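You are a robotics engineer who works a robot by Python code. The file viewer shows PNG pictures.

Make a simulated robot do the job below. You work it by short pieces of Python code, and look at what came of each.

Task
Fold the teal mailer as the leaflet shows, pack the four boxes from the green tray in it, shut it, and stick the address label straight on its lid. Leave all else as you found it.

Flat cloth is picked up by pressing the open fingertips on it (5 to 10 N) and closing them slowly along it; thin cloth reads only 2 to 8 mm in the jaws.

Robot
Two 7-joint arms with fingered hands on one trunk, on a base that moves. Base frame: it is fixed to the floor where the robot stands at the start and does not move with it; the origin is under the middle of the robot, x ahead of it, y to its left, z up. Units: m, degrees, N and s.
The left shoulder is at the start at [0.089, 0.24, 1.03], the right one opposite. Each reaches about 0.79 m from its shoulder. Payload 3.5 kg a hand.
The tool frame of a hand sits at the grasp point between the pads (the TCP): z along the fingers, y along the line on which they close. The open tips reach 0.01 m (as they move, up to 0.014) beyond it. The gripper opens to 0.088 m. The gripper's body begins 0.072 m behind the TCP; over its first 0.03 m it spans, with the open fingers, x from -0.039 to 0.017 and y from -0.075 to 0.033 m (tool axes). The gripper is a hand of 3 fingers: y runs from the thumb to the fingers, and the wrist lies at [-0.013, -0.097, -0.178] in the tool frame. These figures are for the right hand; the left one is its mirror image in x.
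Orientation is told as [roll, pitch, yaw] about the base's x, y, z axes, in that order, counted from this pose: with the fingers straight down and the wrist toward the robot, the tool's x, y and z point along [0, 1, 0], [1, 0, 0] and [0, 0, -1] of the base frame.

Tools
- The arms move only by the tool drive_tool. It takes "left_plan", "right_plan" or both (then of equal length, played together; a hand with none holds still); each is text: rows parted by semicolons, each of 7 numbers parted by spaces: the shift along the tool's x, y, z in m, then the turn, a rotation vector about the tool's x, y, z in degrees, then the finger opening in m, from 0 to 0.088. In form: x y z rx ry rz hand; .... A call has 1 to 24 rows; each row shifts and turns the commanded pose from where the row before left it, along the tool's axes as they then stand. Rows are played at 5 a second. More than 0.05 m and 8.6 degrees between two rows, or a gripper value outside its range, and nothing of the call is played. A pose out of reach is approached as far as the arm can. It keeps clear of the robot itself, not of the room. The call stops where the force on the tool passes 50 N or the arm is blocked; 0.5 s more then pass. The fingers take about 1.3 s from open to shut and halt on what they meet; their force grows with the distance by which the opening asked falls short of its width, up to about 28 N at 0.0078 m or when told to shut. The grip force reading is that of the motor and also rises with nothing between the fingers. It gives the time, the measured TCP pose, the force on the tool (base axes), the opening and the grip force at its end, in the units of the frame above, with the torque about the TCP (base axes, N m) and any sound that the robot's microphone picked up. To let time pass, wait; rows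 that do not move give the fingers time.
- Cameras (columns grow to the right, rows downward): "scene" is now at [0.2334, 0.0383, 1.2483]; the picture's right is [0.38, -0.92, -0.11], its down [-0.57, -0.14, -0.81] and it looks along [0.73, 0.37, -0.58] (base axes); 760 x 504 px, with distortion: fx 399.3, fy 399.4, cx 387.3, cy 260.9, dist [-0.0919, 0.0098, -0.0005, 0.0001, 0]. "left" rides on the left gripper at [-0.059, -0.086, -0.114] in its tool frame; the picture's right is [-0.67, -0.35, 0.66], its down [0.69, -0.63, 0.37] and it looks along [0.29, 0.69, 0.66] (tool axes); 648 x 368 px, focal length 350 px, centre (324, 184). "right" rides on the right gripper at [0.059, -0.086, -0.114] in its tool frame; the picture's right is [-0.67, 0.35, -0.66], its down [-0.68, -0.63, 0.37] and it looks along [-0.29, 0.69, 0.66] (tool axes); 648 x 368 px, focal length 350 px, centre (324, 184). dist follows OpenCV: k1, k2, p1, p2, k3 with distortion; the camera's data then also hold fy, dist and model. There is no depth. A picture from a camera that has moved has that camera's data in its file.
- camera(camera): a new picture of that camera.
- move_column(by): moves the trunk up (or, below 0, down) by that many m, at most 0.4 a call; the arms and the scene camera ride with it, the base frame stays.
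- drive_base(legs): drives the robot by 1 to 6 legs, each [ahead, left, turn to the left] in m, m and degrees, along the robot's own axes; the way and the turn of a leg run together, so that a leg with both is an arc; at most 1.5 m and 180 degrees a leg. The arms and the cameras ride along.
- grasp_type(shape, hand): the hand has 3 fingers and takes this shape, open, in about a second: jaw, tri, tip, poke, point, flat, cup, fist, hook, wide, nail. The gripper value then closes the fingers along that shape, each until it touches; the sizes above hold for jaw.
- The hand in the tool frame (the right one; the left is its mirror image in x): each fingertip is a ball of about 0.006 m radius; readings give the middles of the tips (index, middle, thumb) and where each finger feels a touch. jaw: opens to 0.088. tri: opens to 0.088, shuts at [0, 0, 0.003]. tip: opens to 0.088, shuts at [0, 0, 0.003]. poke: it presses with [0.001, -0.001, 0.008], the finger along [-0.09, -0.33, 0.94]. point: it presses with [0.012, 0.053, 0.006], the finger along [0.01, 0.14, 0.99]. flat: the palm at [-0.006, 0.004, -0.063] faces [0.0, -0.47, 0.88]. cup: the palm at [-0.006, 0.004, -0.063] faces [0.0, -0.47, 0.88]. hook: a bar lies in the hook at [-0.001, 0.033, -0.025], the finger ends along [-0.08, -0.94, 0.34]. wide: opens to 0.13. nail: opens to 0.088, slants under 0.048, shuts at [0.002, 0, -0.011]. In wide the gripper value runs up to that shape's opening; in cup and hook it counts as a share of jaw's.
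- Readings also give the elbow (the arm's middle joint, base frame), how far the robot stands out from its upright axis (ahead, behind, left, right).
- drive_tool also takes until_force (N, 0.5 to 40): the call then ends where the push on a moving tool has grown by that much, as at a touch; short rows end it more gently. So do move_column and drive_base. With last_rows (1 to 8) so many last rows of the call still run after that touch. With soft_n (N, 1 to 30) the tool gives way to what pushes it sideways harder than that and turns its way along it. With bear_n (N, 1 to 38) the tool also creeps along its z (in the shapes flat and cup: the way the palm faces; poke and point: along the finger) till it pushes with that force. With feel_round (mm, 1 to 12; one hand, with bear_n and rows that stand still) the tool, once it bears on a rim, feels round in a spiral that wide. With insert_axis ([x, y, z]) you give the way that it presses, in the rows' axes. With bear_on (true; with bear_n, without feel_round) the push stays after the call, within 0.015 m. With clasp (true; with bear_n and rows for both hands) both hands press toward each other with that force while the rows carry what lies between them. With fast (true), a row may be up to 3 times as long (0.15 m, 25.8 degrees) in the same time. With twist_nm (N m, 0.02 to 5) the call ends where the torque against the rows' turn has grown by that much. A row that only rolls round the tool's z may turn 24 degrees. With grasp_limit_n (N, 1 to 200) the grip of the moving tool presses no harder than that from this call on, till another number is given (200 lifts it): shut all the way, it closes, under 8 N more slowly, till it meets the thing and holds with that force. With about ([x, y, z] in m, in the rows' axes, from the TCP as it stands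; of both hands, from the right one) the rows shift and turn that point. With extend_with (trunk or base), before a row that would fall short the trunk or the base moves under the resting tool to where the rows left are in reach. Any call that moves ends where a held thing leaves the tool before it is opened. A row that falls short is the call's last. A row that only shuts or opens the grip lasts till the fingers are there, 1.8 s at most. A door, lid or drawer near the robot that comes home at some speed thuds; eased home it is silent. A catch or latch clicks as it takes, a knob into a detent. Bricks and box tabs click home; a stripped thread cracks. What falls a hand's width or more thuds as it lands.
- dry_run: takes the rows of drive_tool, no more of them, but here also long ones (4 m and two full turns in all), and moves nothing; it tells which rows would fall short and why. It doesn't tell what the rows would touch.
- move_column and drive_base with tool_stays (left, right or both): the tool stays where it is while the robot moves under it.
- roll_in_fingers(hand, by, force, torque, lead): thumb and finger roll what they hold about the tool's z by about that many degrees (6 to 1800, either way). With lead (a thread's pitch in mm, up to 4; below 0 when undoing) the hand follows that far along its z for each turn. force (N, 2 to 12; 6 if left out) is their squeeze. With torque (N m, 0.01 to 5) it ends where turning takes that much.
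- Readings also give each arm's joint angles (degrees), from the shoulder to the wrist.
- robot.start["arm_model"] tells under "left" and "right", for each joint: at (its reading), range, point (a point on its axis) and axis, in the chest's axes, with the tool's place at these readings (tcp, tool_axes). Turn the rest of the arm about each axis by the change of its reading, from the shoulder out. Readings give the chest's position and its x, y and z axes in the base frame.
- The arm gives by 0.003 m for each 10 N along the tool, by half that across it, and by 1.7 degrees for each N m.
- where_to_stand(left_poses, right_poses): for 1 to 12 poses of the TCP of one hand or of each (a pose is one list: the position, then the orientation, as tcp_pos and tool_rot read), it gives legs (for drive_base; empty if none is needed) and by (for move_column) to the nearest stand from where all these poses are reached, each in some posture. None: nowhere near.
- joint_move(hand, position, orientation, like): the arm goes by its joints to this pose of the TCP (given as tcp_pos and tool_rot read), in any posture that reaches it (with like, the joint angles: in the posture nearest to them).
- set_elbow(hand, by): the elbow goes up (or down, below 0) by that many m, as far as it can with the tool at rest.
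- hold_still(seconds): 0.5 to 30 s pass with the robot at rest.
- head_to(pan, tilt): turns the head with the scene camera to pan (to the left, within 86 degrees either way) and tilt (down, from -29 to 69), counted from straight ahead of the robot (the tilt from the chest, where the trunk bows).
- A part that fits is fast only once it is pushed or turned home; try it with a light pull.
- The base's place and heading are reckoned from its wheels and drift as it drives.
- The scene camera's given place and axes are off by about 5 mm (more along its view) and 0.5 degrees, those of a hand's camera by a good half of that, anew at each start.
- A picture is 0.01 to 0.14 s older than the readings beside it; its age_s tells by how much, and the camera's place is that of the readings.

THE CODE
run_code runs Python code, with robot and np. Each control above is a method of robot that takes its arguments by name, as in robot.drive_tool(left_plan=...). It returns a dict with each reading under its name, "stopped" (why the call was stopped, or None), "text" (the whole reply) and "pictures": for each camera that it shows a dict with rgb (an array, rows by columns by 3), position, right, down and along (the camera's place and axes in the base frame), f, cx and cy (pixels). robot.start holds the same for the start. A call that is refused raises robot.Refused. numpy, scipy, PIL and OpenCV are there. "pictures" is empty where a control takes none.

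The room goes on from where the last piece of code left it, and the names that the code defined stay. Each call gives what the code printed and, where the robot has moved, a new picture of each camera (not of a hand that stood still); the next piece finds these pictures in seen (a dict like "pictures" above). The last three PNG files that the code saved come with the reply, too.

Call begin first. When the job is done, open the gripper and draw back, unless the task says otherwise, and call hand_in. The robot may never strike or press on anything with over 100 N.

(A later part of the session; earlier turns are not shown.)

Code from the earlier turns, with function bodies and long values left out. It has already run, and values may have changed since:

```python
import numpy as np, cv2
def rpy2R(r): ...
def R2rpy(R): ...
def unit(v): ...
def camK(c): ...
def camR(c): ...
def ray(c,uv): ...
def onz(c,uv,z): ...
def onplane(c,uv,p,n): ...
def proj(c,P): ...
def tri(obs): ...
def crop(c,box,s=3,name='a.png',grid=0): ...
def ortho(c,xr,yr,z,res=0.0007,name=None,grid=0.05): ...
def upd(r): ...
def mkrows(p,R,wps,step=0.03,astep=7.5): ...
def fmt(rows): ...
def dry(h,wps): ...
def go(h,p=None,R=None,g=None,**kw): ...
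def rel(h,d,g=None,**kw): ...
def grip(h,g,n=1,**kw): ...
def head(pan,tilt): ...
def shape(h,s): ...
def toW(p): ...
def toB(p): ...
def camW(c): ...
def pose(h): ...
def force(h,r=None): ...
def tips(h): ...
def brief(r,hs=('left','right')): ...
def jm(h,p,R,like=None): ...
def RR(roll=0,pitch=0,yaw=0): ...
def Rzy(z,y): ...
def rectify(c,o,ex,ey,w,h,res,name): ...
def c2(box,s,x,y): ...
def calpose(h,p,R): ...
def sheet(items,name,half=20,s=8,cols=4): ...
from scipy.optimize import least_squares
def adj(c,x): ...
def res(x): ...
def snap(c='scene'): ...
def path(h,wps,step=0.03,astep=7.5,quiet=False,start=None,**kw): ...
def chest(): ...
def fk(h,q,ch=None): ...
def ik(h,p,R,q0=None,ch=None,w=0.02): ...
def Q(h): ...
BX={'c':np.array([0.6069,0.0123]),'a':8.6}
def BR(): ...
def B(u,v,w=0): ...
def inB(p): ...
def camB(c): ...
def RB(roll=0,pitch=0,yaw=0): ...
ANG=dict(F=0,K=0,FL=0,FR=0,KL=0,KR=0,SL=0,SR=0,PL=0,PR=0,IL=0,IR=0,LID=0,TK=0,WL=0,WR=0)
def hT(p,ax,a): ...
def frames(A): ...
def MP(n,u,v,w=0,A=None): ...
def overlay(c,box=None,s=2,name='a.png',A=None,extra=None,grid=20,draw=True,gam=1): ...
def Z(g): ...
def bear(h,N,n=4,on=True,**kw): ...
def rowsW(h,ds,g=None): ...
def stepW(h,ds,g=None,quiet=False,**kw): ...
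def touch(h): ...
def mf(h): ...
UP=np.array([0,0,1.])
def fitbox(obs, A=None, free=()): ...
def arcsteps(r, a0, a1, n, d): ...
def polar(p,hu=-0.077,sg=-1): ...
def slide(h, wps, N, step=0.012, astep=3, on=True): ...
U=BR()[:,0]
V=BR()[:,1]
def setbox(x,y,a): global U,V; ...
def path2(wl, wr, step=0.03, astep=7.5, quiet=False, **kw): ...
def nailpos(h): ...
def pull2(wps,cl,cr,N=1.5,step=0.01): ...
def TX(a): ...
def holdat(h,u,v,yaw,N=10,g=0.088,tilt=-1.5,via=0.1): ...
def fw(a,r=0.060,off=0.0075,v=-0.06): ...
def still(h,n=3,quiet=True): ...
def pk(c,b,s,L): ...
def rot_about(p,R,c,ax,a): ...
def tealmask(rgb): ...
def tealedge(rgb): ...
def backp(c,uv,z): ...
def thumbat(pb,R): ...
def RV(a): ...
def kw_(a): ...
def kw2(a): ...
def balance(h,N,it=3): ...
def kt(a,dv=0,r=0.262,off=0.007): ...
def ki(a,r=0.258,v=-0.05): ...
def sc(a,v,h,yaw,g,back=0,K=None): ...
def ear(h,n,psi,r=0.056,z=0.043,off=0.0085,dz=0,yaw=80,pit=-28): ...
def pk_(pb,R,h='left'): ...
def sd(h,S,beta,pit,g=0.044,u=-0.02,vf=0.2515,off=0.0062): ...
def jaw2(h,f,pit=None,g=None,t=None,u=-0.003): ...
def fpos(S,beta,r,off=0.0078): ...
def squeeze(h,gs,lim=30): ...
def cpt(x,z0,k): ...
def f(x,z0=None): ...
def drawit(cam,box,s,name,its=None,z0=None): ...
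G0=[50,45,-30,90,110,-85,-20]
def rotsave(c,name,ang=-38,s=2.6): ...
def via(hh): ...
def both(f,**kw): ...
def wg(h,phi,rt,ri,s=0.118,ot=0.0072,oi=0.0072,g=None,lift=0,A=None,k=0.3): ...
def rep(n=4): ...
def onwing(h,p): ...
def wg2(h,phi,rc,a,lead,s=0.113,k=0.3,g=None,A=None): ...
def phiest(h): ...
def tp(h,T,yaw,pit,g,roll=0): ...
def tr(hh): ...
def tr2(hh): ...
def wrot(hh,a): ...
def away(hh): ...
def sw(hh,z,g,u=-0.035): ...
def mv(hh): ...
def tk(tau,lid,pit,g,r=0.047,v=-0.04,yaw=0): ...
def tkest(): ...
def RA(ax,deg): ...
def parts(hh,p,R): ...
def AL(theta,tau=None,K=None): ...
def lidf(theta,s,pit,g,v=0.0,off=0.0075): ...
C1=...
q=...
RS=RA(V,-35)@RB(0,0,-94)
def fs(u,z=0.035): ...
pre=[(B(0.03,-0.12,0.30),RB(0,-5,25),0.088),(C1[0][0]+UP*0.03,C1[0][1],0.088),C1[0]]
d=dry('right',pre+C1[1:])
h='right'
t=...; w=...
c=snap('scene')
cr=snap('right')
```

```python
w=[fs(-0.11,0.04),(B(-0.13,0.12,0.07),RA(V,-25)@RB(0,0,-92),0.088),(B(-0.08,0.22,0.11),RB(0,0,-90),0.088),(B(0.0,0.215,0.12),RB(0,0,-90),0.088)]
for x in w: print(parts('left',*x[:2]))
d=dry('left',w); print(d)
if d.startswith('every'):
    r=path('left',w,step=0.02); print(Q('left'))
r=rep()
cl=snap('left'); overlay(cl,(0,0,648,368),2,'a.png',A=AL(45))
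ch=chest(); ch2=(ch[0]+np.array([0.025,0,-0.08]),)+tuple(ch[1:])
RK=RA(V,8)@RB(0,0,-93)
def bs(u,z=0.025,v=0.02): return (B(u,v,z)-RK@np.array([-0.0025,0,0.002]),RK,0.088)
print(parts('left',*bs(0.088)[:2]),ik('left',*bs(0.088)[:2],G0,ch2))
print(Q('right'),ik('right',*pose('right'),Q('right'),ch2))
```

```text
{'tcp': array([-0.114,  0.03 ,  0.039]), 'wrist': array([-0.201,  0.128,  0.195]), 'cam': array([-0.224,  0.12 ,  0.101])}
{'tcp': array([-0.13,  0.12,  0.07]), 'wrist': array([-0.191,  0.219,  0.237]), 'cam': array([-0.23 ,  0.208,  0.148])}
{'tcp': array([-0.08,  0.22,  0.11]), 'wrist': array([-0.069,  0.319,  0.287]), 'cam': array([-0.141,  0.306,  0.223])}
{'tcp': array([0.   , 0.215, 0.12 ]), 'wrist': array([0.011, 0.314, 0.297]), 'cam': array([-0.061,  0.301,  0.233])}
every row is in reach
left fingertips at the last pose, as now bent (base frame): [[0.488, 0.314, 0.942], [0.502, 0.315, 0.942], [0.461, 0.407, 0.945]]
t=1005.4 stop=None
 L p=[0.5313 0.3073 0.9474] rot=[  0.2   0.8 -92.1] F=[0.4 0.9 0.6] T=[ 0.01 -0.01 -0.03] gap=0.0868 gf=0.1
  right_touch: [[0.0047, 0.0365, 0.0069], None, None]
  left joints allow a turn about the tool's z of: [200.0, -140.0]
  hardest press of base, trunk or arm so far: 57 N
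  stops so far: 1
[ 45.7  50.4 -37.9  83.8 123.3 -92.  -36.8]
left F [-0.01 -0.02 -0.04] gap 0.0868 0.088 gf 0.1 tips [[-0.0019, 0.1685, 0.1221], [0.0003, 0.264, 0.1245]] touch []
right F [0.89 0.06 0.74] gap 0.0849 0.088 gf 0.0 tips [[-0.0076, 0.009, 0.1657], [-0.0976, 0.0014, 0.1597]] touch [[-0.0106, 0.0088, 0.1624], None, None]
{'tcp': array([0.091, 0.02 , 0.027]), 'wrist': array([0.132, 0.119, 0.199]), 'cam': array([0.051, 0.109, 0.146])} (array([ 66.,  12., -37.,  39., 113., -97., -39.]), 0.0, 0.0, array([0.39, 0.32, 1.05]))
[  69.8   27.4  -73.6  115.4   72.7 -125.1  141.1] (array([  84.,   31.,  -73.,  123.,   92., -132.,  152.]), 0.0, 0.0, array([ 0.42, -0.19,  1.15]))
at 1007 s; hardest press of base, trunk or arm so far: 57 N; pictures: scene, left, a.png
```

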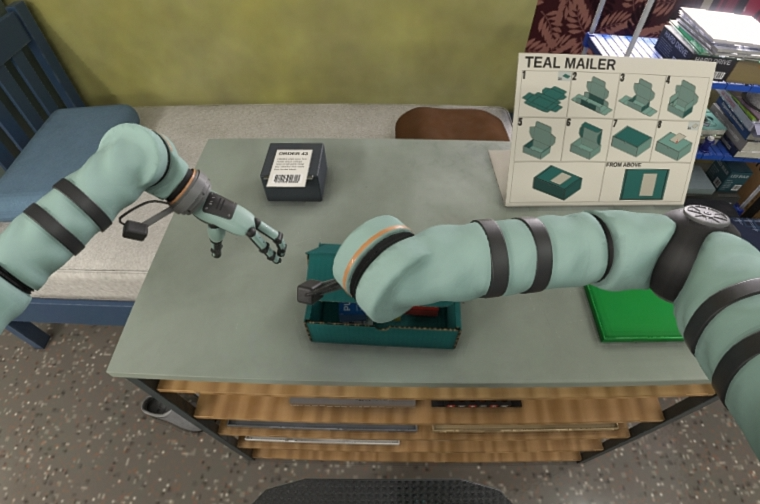

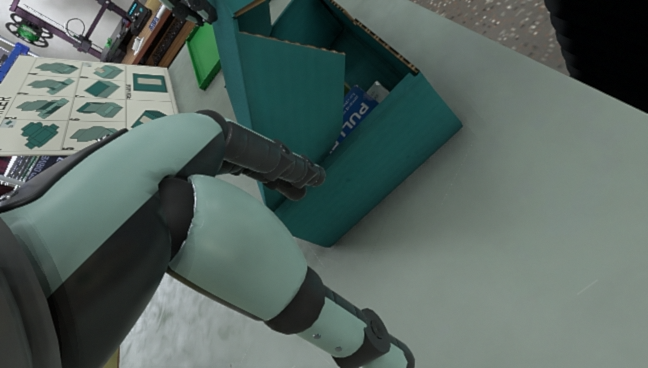

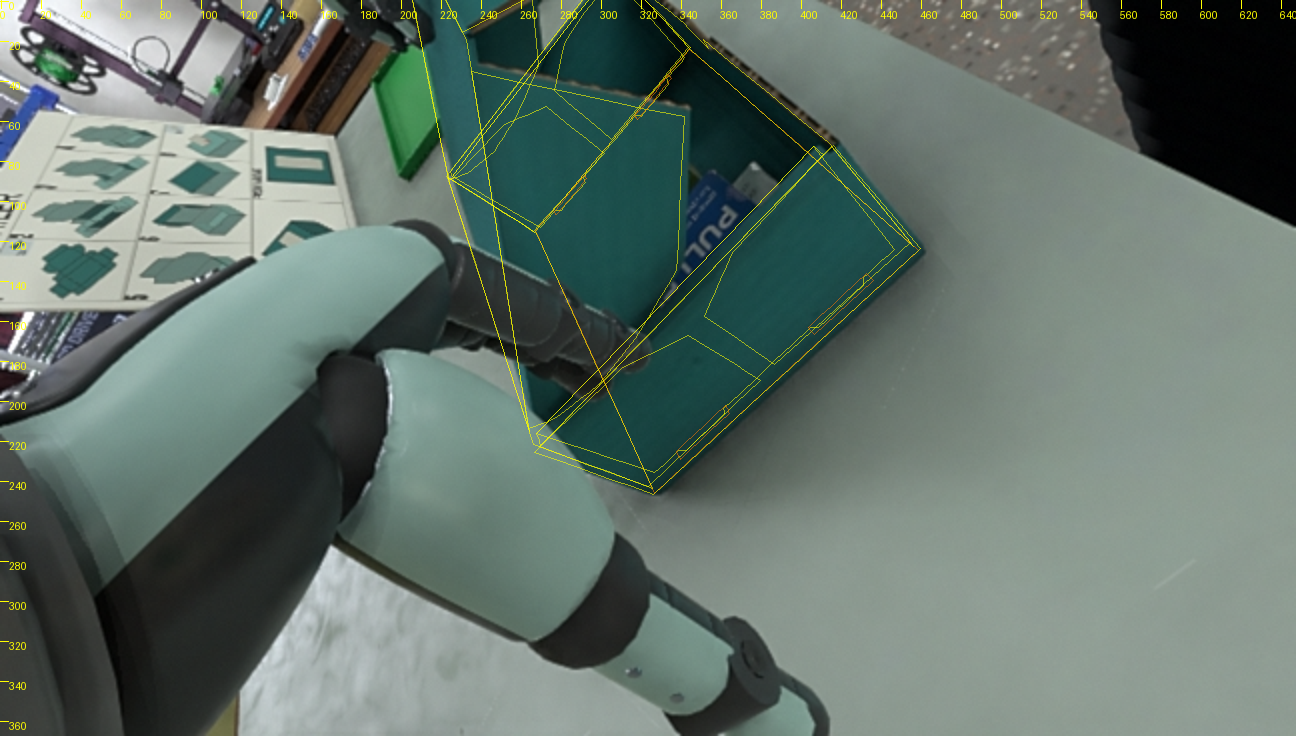

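```python
def two(theta,tau,sf=0.116,rt=0.045,K=90,of=0.0085,ot=0.0085,v=0.0):
    A=AL(theta,tau,K); F=MP('LID',0.149+sf,v,-of,A); T=MP('TK',0.299+rt,v,-ot,A)
    y=F-T; D=np.linalg.norm(y); y/=D; x=V*1.0; z=np.cross(x,y); R=np.column_stack([x,y,z])
    return ((F+T)/2-z*0.003,R,min(0.088,D-0.0125))
for a in [(45,68),(40,68),(34,82),(29,95),(25,100),(20,100),(15,98)]:
    w=two(*a); print(a,parts('right',*w[:2]),round(w[2],4),round(np.degrees(np.arcsin(-w[1][2,1])),1),'tip',inB(MP('TK',0.364,0,0,AL(a[0],a[1],90))).round(4),ik('right',w[0],w[1],Q('right'),ch2)[:3])
w1=lidf(42,0.116,-1,0.088)
r=path(h,[w1],step=0.005,until_force=5,quiet=True); print(r['stopped']); r=rep()
cr=snap('right'); overlay(cr,(0,0,648,368),2,'b.png',A=AL(40))
```

```text
(45, 68) {'tcp': array([-0.036,  0.   ,  0.168]), 'wrist': array([-0.113, -0.013,  0.356]), 'cam': array([-0.109,  0.059,  0.291])} 0.0628 6.3 tip [-0.0889 -0.      0.1537] (array([  82.,   32.,  -66.,  115.,  100., -126.,  140.]), 0.0, 0.0)
(40, 68) {'tcp': array([-0.044,  0.   ,  0.158]), 'wrist': array([-0.137, -0.013,  0.338]), 'cam': array([-0.128,  0.059,  0.274])} 0.0628 1.3 tip [-0.0953 -0.      0.1389] (array([  81.,   32.,  -69.,  119.,   95., -128.,  146.]), 0.0, 0.0)
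(34, 82) {'tcp': array([-0.05, -0.  ,  0.14]), 'wrist': array([-0.184, -0.013,  0.292]), 'cam': array([-0.159,  0.059,  0.232])} 0.0586 -12.8 tip [-0.0908  0.      0.1086] (array([  79.,   29.,  -77.,  125.,   84., -140.,  160.]), 0.0, 0.0)
(29, 95) {'tcp': array([-0.052, -0.   ,  0.125]), 'wrist': array([-0.216, -0.013,  0.244]), 'cam': array([-0.179,  0.059,  0.191])} 0.0539 -25.5 tip [-0.0806 -0.      0.0863] (array([  59.,   22.,  -73.,  127.,   63., -156.,  155.]), 0.0, 0.0)
(25, 100) {'tcp': array([-0.053, -0.   ,  0.115]), 'wrist': array([-0.231, -0.013,  0.213]), 'cam': array([-0.187,  0.059,  0.165])} 0.0519 -32.5 tip [-0.0758  0.      0.0736] (array([  57.,   21.,  -78.,  126.,   50., -155.,  154.]), 0.0, 0.0)
(20, 100) {'tcp': array([-0.056, -0.   ,  0.103]), 'wrist': array([-0.242, -0.013,  0.186]), 'cam': array([-0.194,  0.059,  0.141])} 0.0519 -37.5 tip [-0.0752  0.      0.0603] (array([  56.,   21.,  -84.,  124.,   43., -154.,  156.]), 0.0, 0.0)
(15, 98) {'tcp': array([-0.059, -0.   ,  0.092]), 'wrist': array([-0.25 , -0.014,  0.162]), 'cam': array([-0.199,  0.059,  0.121])} 0.0527 -41.3 tip [-0.0758  0.      0.0473] (array([  56.,   20.,  -88.,  122.,   38., -154.,  158.]), 0.0, 0.0)
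None
left F [ 0.04 -0.    0.24] gap 0.0868 0.088 gf 0.0 tips [[-0.0018, 0.1686, 0.1221], [0.0003, 0.2641, 0.1245]] touch []
right F [0.57 0.52 1.34] gap 0.0842 0.088 gf 0.0 tips [[-0.0119, 0.0055, 0.1557], [-0.1041, -0.0021, 0.1549]] touch [[-0.017, 0.005, 0.1518], None, None]
at 1010 s; hardest press of base, trunk or arm so far: 57 N; pictures: scene, right, b.png
```

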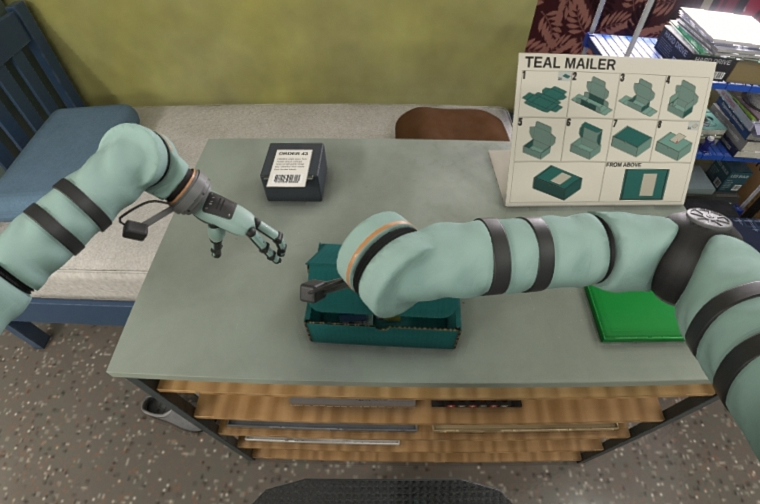

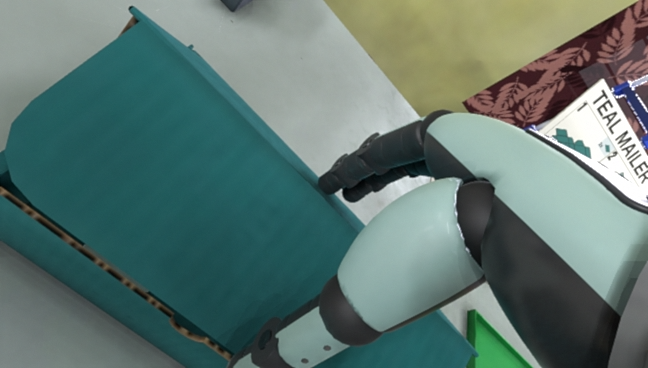

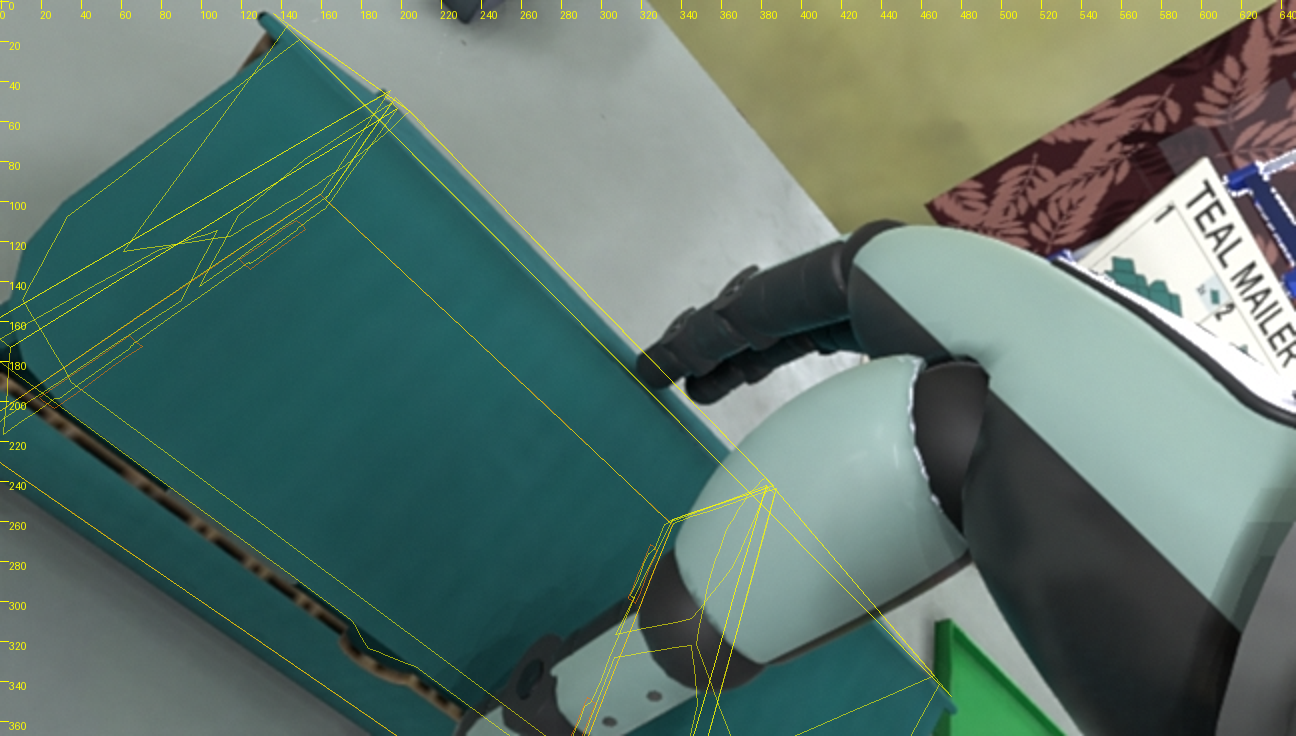

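```python
def two(theta,tau,sf=0.116,rt=0.045,K=90,of=0.0085,ot=0.0085,v=0.0,lean=30):
    A=AL(theta,tau,K); F=MP('LID',0.149+sf,v,-of,A); T=MP('TK',0.299+rt,v,-ot,A)
    y=F-T; D=np.linalg.norm(y); y/=D; x=V*1.0; z=np.cross(x,y); R=np.column_stack([x,y,z])@RA([0,1,0],lean)
    return ((F+T)/2-R[:,2]*0.003,R,min(0.088,D-0.0125))
for lean in (25,40):
  q=Q('right')
  for a in [(40,68),(34,82),(29,95),(25,100),(15,98)]:
    w=two(*a,lean=lean); o=ik('right',w[0],w[1],q,ch2); q=o[0]; print(lean,a,parts('right',*w[:2]),o)
print([ (j['range']) for j in robot.start['arm_model']['right']['joints']] if 'joints' in robot.start['arm_model']['right'] else list(robot.start['arm_model']['right']))
```

```text
25 (40, 68) {'tcp': array([-0.044, -0.001,  0.158]), 'wrist': array([-0.137, -0.088,  0.316]), 'cam': array([-0.127,  0.004,  0.288])} (array([  62.,   39.,  -56.,  129.,   71., -106.,  136.]), 0.0, 0.0, array([ 0.38, -0.27,  1.06]))
25 (34, 82) {'tcp': array([-0.05 , -0.001,  0.14 ]), 'wrist': array([-0.178, -0.088,  0.27 ]), 'cam': array([-0.162,  0.004,  0.246])} (array([  57.,   38.,  -64.,  135.,   48., -108.,  137.]), 0.0, 0.0, array([ 0.36, -0.27,  1.04]))
25 (29, 95) {'tcp': array([-0.051, -0.001,  0.125]), 'wrist': array([-0.206, -0.089,  0.224]), 'cam': array([-0.184,  0.004,  0.204])} (array([  54.,   38.,  -74.,  135.,   26., -107.,  139.]), 0.0, 0.0, array([ 0.35, -0.27,  1.02]))
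25 (25, 100) {'tcp': array([-0.053, -0.001,  0.115]), 'wrist': array([-0.218, -0.089,  0.194]), 'cam': array([-0.195,  0.004,  0.177])} (array([  53.,   37.,  -80.,  134.,   14., -106.,  141.]), 0.0, 0.0, array([ 0.35, -0.27,  1.01]))
25 (15, 98) {'tcp': array([-0.059, -0.001,  0.092]), 'wrist': array([-0.234, -0.089,  0.145]), 'cam': array([-0.208,  0.004,  0.131])} (array([  51.,   36.,  -89.,  129.,   -2., -107.,  145.]), 0.0, 0.0, array([ 0.34, -0.27,  1.  ]))
40 (40, 68) {'tcp': array([-0.044, -0.002,  0.157]), 'wrist': array([-0.137, -0.126,  0.287]), 'cam': array([-0.127, -0.03 ,  0.284])} (array([ 51.,  44., -52., 132.,  57., -86., 130.]), 0.0, 0.0, array([ 0.34, -0.3 ,  1.03]))
40 (34, 82) {'tcp': array([-0.05 , -0.002,  0.139]), 'wrist': array([-0.172, -0.126,  0.243]), 'cam': array([-0.161, -0.03 ,  0.242])} (array([ 44.,  43., -58., 136.,  32., -83., 128.]), 0.0, 0.0, array([ 0.31, -0.31,  1.  ]))
40 (29, 95) {'tcp': array([-0.051, -0.002,  0.124]), 'wrist': array([-0.193, -0.127,  0.198]), 'cam': array([-0.183, -0.03 ,  0.2  ])} (array([ 39.,  42., -65., 135.,   7., -77., 128.]), 0.0, 0.0, array([ 0.29, -0.31,  0.98]))
40 (25, 100) {'tcp': array([-0.053, -0.002,  0.114]), 'wrist': array([-0.203, -0.127,  0.17 ]), 'cam': array([-0.193, -0.03 ,  0.174])} (array([ 37.,  42., -69., 133.,  -7., -73., 129.]), 0.0, 0.0, array([ 0.28, -0.31,  0.97]))
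40 (15, 98) {'tcp': array([-0.059, -0.002,  0.091]), 'wrist': array([-0.216, -0.127,  0.124]), 'cam': array([-0.206, -0.03 ,  0.129])} (array([ 34.,  41., -74., 128., -27., -70., 135.]), 0.0, 0.0, array([ 0.27, -0.31,  0.96]))
['at', 'range', 'point', 'axis', 'slides', 'tcp', 'tool_axes']
at 1010 s; hardest press of base, trunk or arm so far: 57 N; pictures: none, as the robot has not moved
```

```python
print(robot.start['arm_model']['right']['range'])
wa=two(41,66,ot=0.02,lean=15); wb=two(41,66,ot=0.012,lean=30)
print(dry(h,[wa,wb]))
r=path(h,[wa,wb],step=0.005,astep=4,until_force=5,quiet=True); print(r['stopped']); r=rep(); print(Q(h))
r=upd(robot.move_column(by=-0.08,tool_stays='both')); print(r['stopped'],chest()[0]); r=rep(); print(Q(h))
w=[(B(0.08,0.2,0.12),RK,0.088),(B(0.115,0.12,0.10),RK,0.088),bs(0.11,0.07),bs(0.102)]
for x in w: print(parts('left',*x[:2]))
print(dry('left',w+[bs(0.088)]))
cr=snap('right'); overlay(cr,(0,0,648,368),2,'b.png',A=AL(40))
```

```text
[[-66.0, 170.0], [-23.0, 147.0], [-147.0, 147.0], [2.0, 144.0], [-164.0, 164.0], [-164.0, 164.0], [-172.0, 172.0]]
every row is in reach
right fingertips at the last pose, as now bent (base frame): [[0.539, 0.161, 0.977], [0.55, 0.15, 0.969], [0.453, 0.128, 0.987]]
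None
left F [ 0.11 -0.14  0.15] gap 0.0868 0.088 gf 0.0 tips [[-0.0019, 0.1681, 0.1223], [0.0003, 0.2636, 0.1247]] touch []
right F [ 0.73 -0.51  1.28] gap 0.0735 0.065 gf 4.8 tips [[-0.0036, 0.0033, 0.1569], [-0.0791, -0.0008, 0.1611]] touch [None, [-0.0029, -0.0083, 0.1435], None]
[ 51.   38.5 -57.6 120.1  57.8 -87.8 124.1]
None [0.0613 0.0916 1.1589]
left F [-0.26  0.07  0.14] gap 0.0868 0.088 gf 0.2 tips [[-0.0009, 0.1684, 0.1233], [0.0013, 0.2639, 0.1257]] touch []
right F [ 0.47 -0.34  1.65] gap 0.0735 0.065 gf 4.9 tips [[-0.003, 0.0045, 0.1576], [-0.0785, 0.0004, 0.1618]] touch [None, [-0.0033, -0.007, 0.1442], None]
[  63.3   41.4  -50.9  129.1   74.9 -103.1  135.2]
{'tcp': array([0.08, 0.2 , 0.12]), 'wrist': array([0.121, 0.299, 0.293]), 'cam': array([0.04 , 0.289, 0.24 ])}
{'tcp': array([0.115, 0.12 , 0.1  ]), 'wrist': array([0.156, 0.219, 0.273]), 'cam': array([0.075, 0.209, 0.22 ])}
{'tcp': array([0.113, 0.02 , 0.072]), 'wrist': array([0.154, 0.119, 0.244]), 'cam': array([0.073, 0.109, 0.191])}
{'tcp': array([0.105, 0.02 , 0.027]), 'wrist': array([0.146, 0.119, 0.199]), 'cam': array([0.065, 0.109, 0.146])}
every row is in reach
left fingertips at the last pose, as now bent (base frame): [[0.625, 0.157, 0.842], [0.639, 0.158, 0.84], [0.605, 0.251, 0.842]]
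at 1016 s; hardest press of base, trunk or arm so far: 57 N; pictures: scene, right, b.png
```

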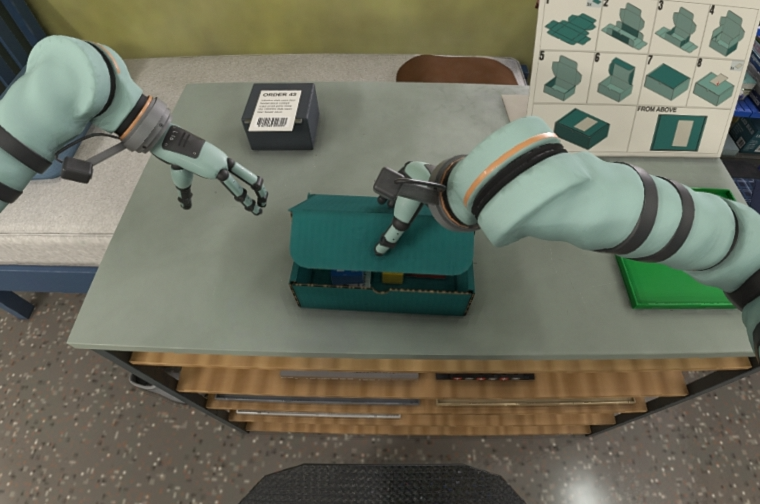

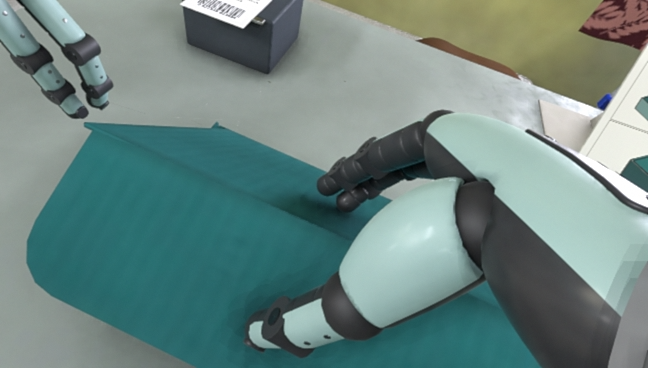

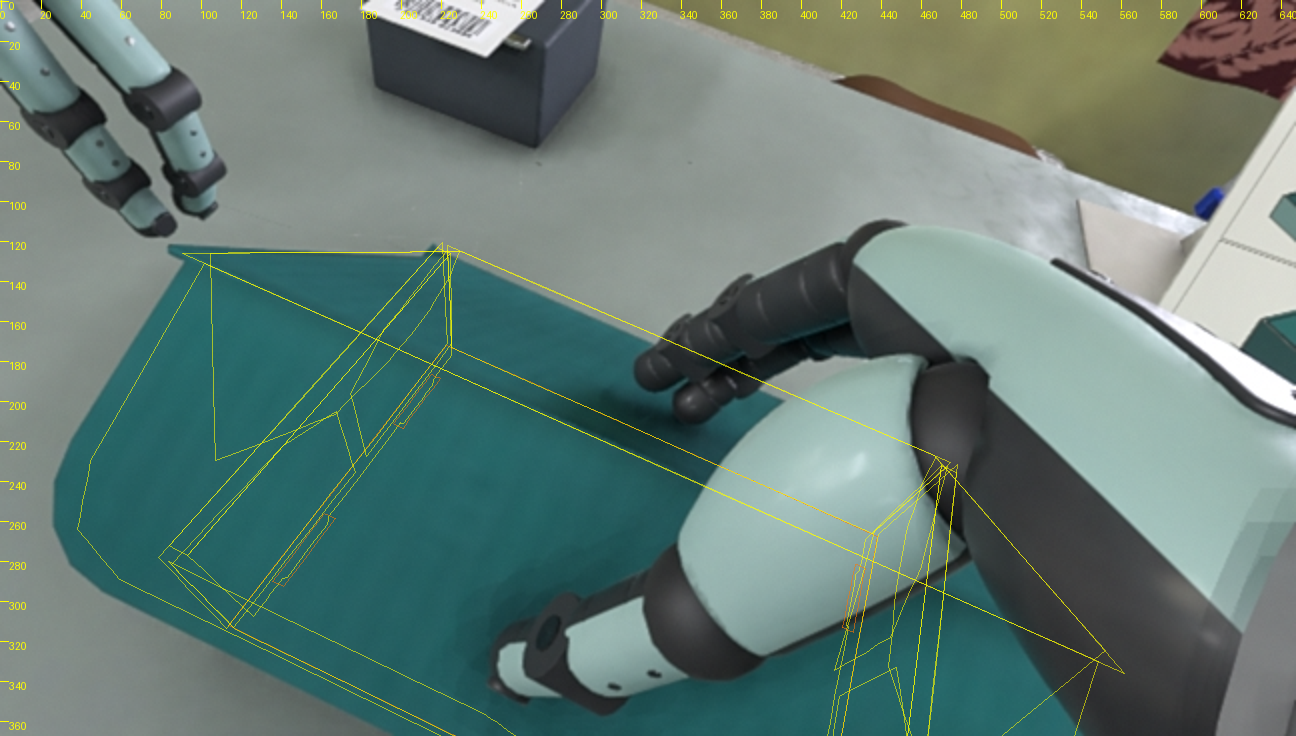

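```python
r=path('left',w[:3],step=0.02,quiet=True); print(r['stopped'],Q('left'))
r=path('left',w[3:],step=0.012,until_force=3,quiet=True); print(r['stopped'],inB(tips('left')))
for i in range(9):
    r=stepW('left',[-U*0.002]+[0*U]*2,quiet=True)
    t=touch('left')
    if t and any(x is not None for x in t): break
print(i); r=rep()
c=snap('scene'); overlay(c,(240,120,540,360),4,'a.png',A=AL(40))
cl=snap('left'); overlay(cl,(0,0,648,368),2,'b.png',A=AL(40))
```

```text
None [ 78.8  15.5 -45.2  34.4 125.  -98.2 -38. ]
None [[ 0.0976 -0.0241  0.0234]
 [ 0.112  -0.0284  0.0218]
 [ 0.1059  0.0711  0.0231]]
7
left F [ 0.81 -0.01 -0.1 ] gap 0.0844 0.088 gf 0.0 tips [[0.0801, -0.0265, 0.0264], [0.0877, 0.0706, 0.0247]] touch [[0.0756, -0.0274, 0.026], None, None]
right F [0.69 0.03 1.07] gap 0.0736 0.065 gf 5.3 tips [[-0.0035, 0.0041, 0.1569], [-0.079, -0.0001, 0.161]] touch [None, [-0.0034, -0.0076, 0.1432], None]
at 1033 s; hardest press of base, trunk or arm so far: 57 N; pictures: scene, left, a.png, b.png
```

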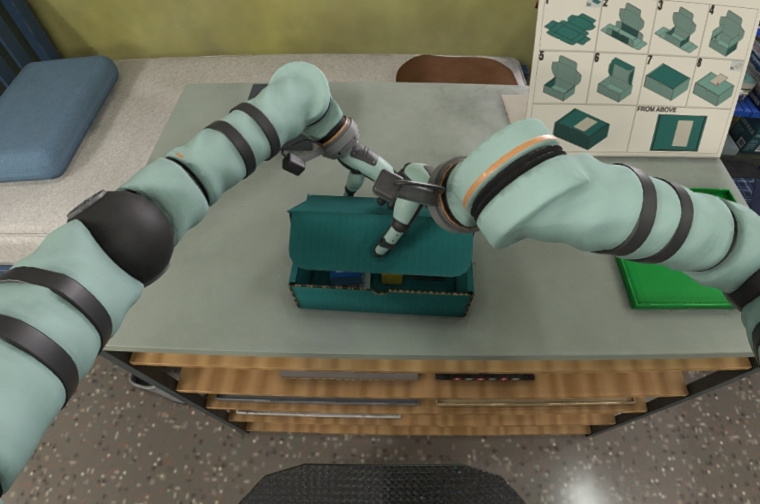

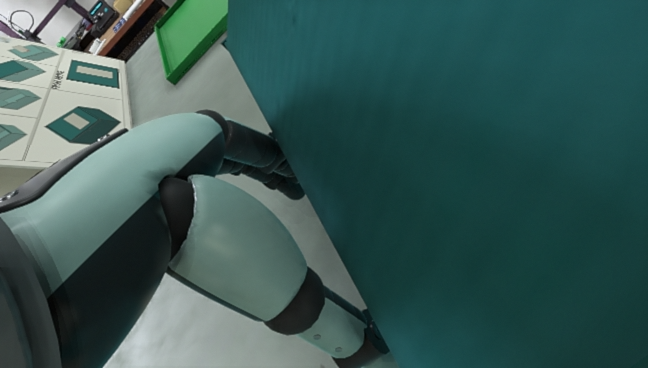

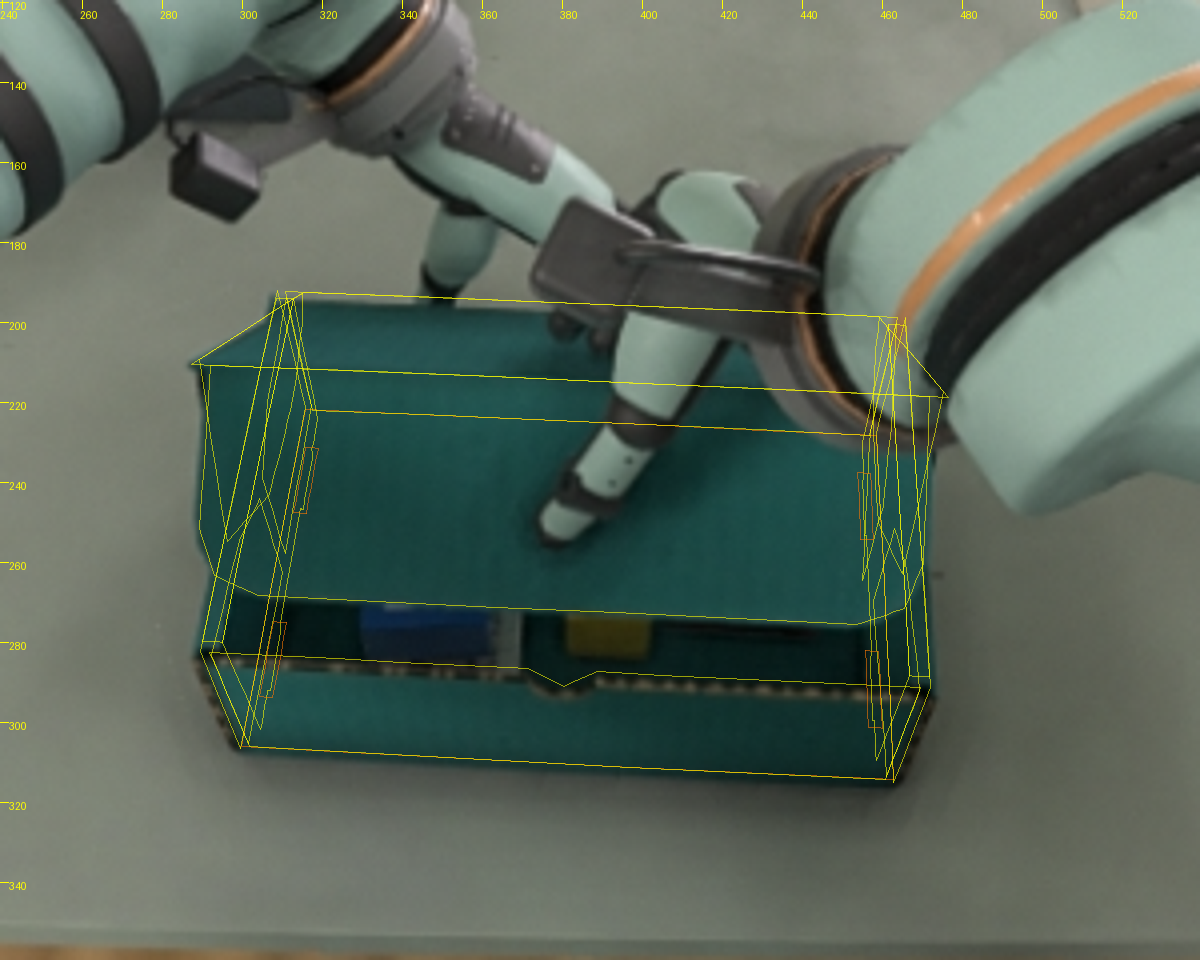

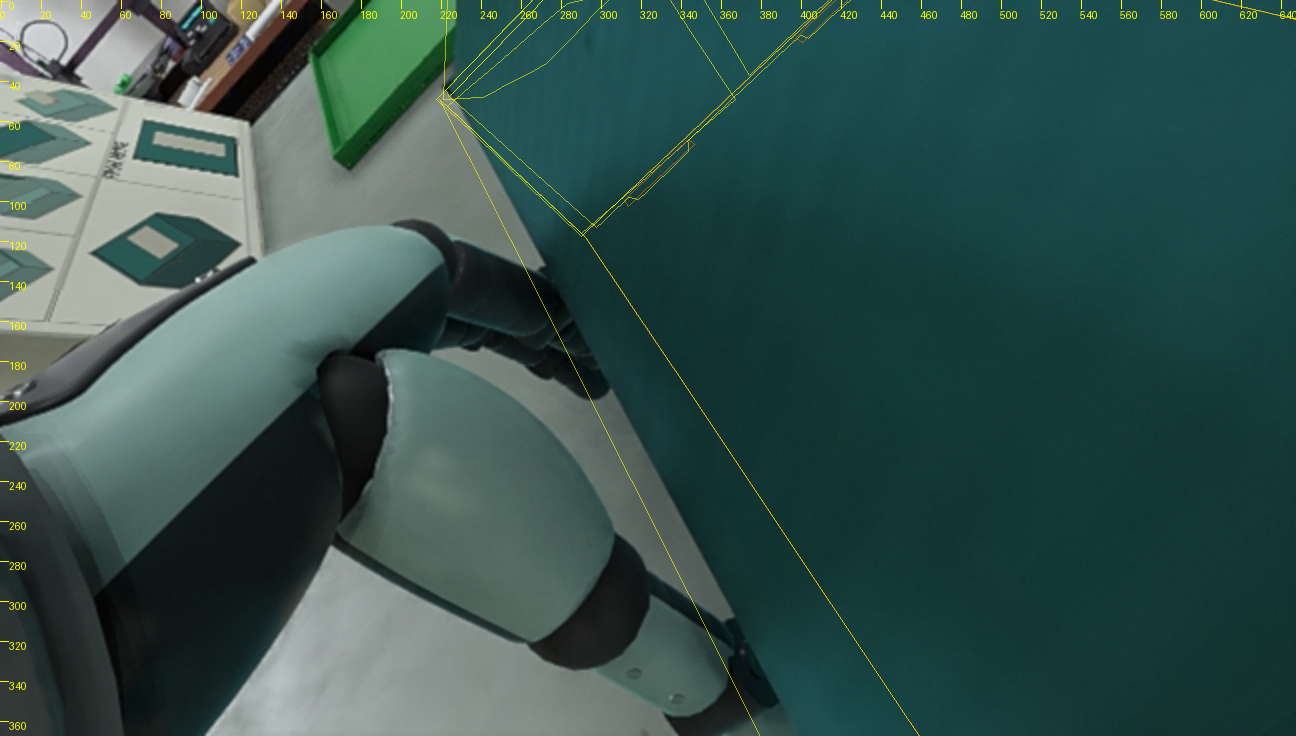

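```python
pc=B(-0.0028,0,0); setbox(pc[0],pc[1],BX['a'])
p,R=pose('left'); r=path('left',[(*rot_about(p,R,tips('left')[0],UP,3.2),0.088)],step=0.003,quiet=True,until_force=3); print(r['stopped'])
for a in [(38,72),(34,83),(30,94)]:
    r=path(h,[two(*a,sf=0.114,rt=0.043)],step=0.004,astep=4,until_force=8,quiet=True); st=r['stopped']; print(a,st); r=rep()
    if st: break
c=snap('scene'); overlay(c,(240,120,540,360),4,'a.png',A=AL(a[0],a[1],90))
cr=snap('right'); overlay(cr,(0,0,648,368),2,'b.png',A=AL(a[0],a[1],90))
```

```text
None
(38, 72) None
left F [0.5  0.01 0.03] gap 0.0853 0.088 gf 0.1 tips [[0.0845, -0.0279, 0.0255], [0.0862, 0.0705, 0.0238]] touch [[0.0787, -0.0286, 0.025], None, None]
right F [0.36 0.3  1.22] gap 0.0614 0.0615 gf 2.5 tips [[-0.0077, 0.0063, 0.1521], [-0.0771, 0.0019, 0.1495]] touch [None, [-0.0058, -0.0055, 0.1383], [-0.0732, 0.0024, 0.1449]]
(34, 83) None
left F [0.45 0.28 0.25] gap 0.0873 0.088 gf 0.1 tips [[0.0843, -0.0281, 0.0273], [0.0865, 0.0708, 0.0254]] touch []
right F [-0.5   0.56  1.35] gap 0.056 0.0581 gf 1.0 tips [[-0.0146, 0.0022, 0.1437], [-0.0828, -0.0022, 0.1302]] touch [None, None, [-0.0786, -0.0021, 0.1267]]
(30, 94) None
left F [ 1.54  0.54 -0.28] gap 0.087 0.088 gf 0.0 tips [[0.0851, -0.0289, 0.0264], [0.0869, 0.0705, 0.0254]] touch [[0.0797, -0.0281, 0.0261], None, None]
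right F [-1.59 -0.49  1.61] gap 0.0557 0.054 gf 0.1 tips [[-0.0187, 0.0048, 0.1394], [-0.082, 0.0006, 0.1125]] touch [None, None, [-0.0772, -0.0005, 0.1094]]
at 1044 s; hardest press of base, trunk or arm so far: 57 N; pictures: scene, right, left, a.png, b.png
```

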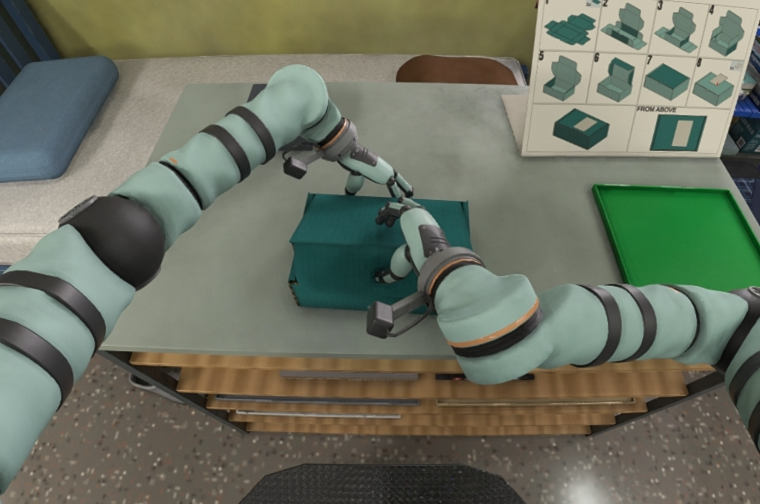

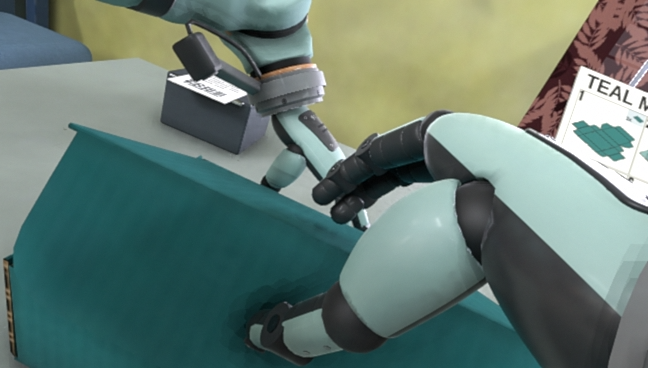

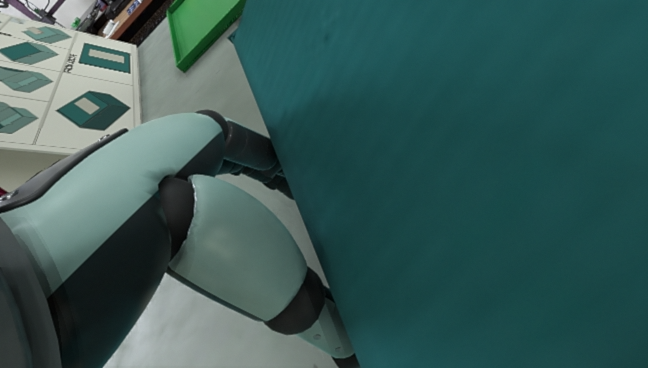

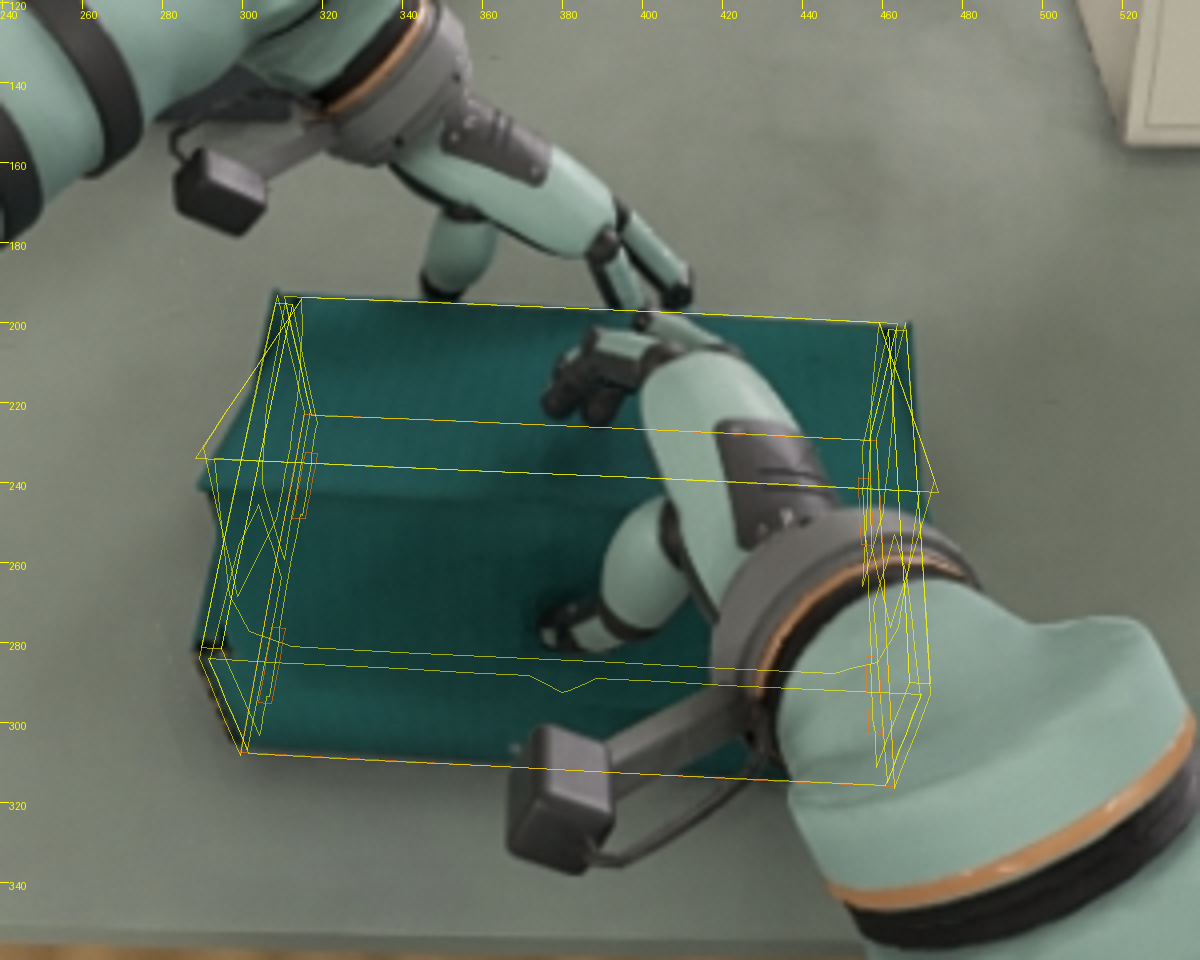

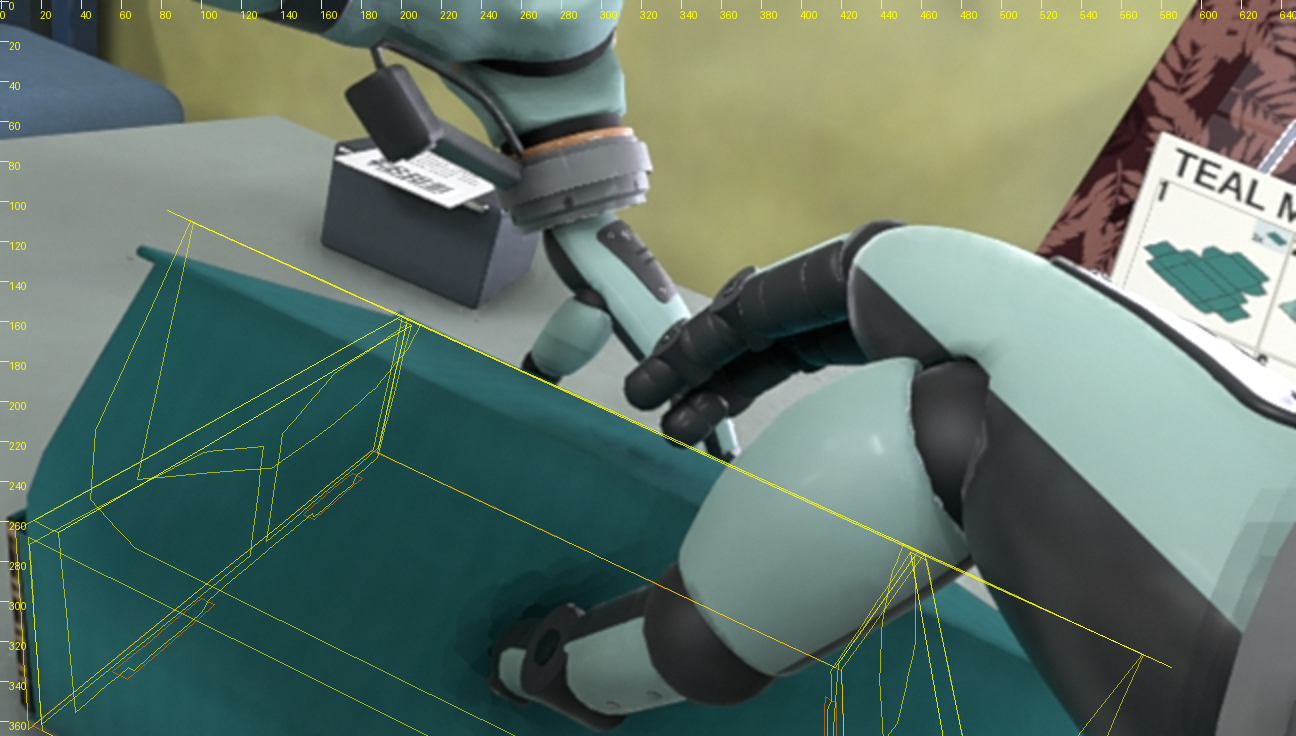

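```python
overlay(cr,(0,100,200,368),5,'a.png',draw=False,gam=0.6)
overlay(c,(280,180,400,320),9,'b.png',draw=False,gam=0.55)
def est(obs,K0=90):
    Tt=tips('right')[2]
    def f(x):
        A={'K':x[2],'LID':180-x[0]-x[2],'TK':x[1]}
        out=[proj(cc,MP(n,u,v,w,A))[0]-np.array(uv) for cc,n,u,v,w,uv in obs]
        O=MP('TK',0.299,0,0,A); nn=(MP('TK',0.299,0,-0.1,A)-O)/0.1
        out.append([((Tt-O)@nn-0.0075)*1500,(x[2]-K0)*0.3])
        return np.concatenate(out)
    s=least_squares(f,[27,88,90]); A={'K':s.x[2],'LID':180-s.x[0]-s.x[2],'TK':s.x[1]}
    O=MP('TK',0.299,0,0,A); er=(MP('TK',0.399,0,0,A)-O)/0.1
    print('theta,tau,K',s.x.round(1),'res',s.fun.round(1),'crease',inB(O).round(4),'tip',inB(MP('TK',0.364,0,0,A)).round(4),'thumb r',round((Tt-O)@er,4)); return A
A=est([(cr,'LID',0.299,0.1075,-0.001,(70,125)),(c,'LID',0.299,0.1075,-0.001,(289.3,241))])
```

```text
theta,tau,K [26.3 88.1 91.2] res [ 0.3 -0.1 -0.4  0.8  0.   0.4] crease [-0.059  -0.      0.1394] tip [-0.0897  0.      0.0821] thumb r 0.0346
at 1044 s; hardest press of base, trunk or arm so far: 57 N; pictures: a.png, b.png
```

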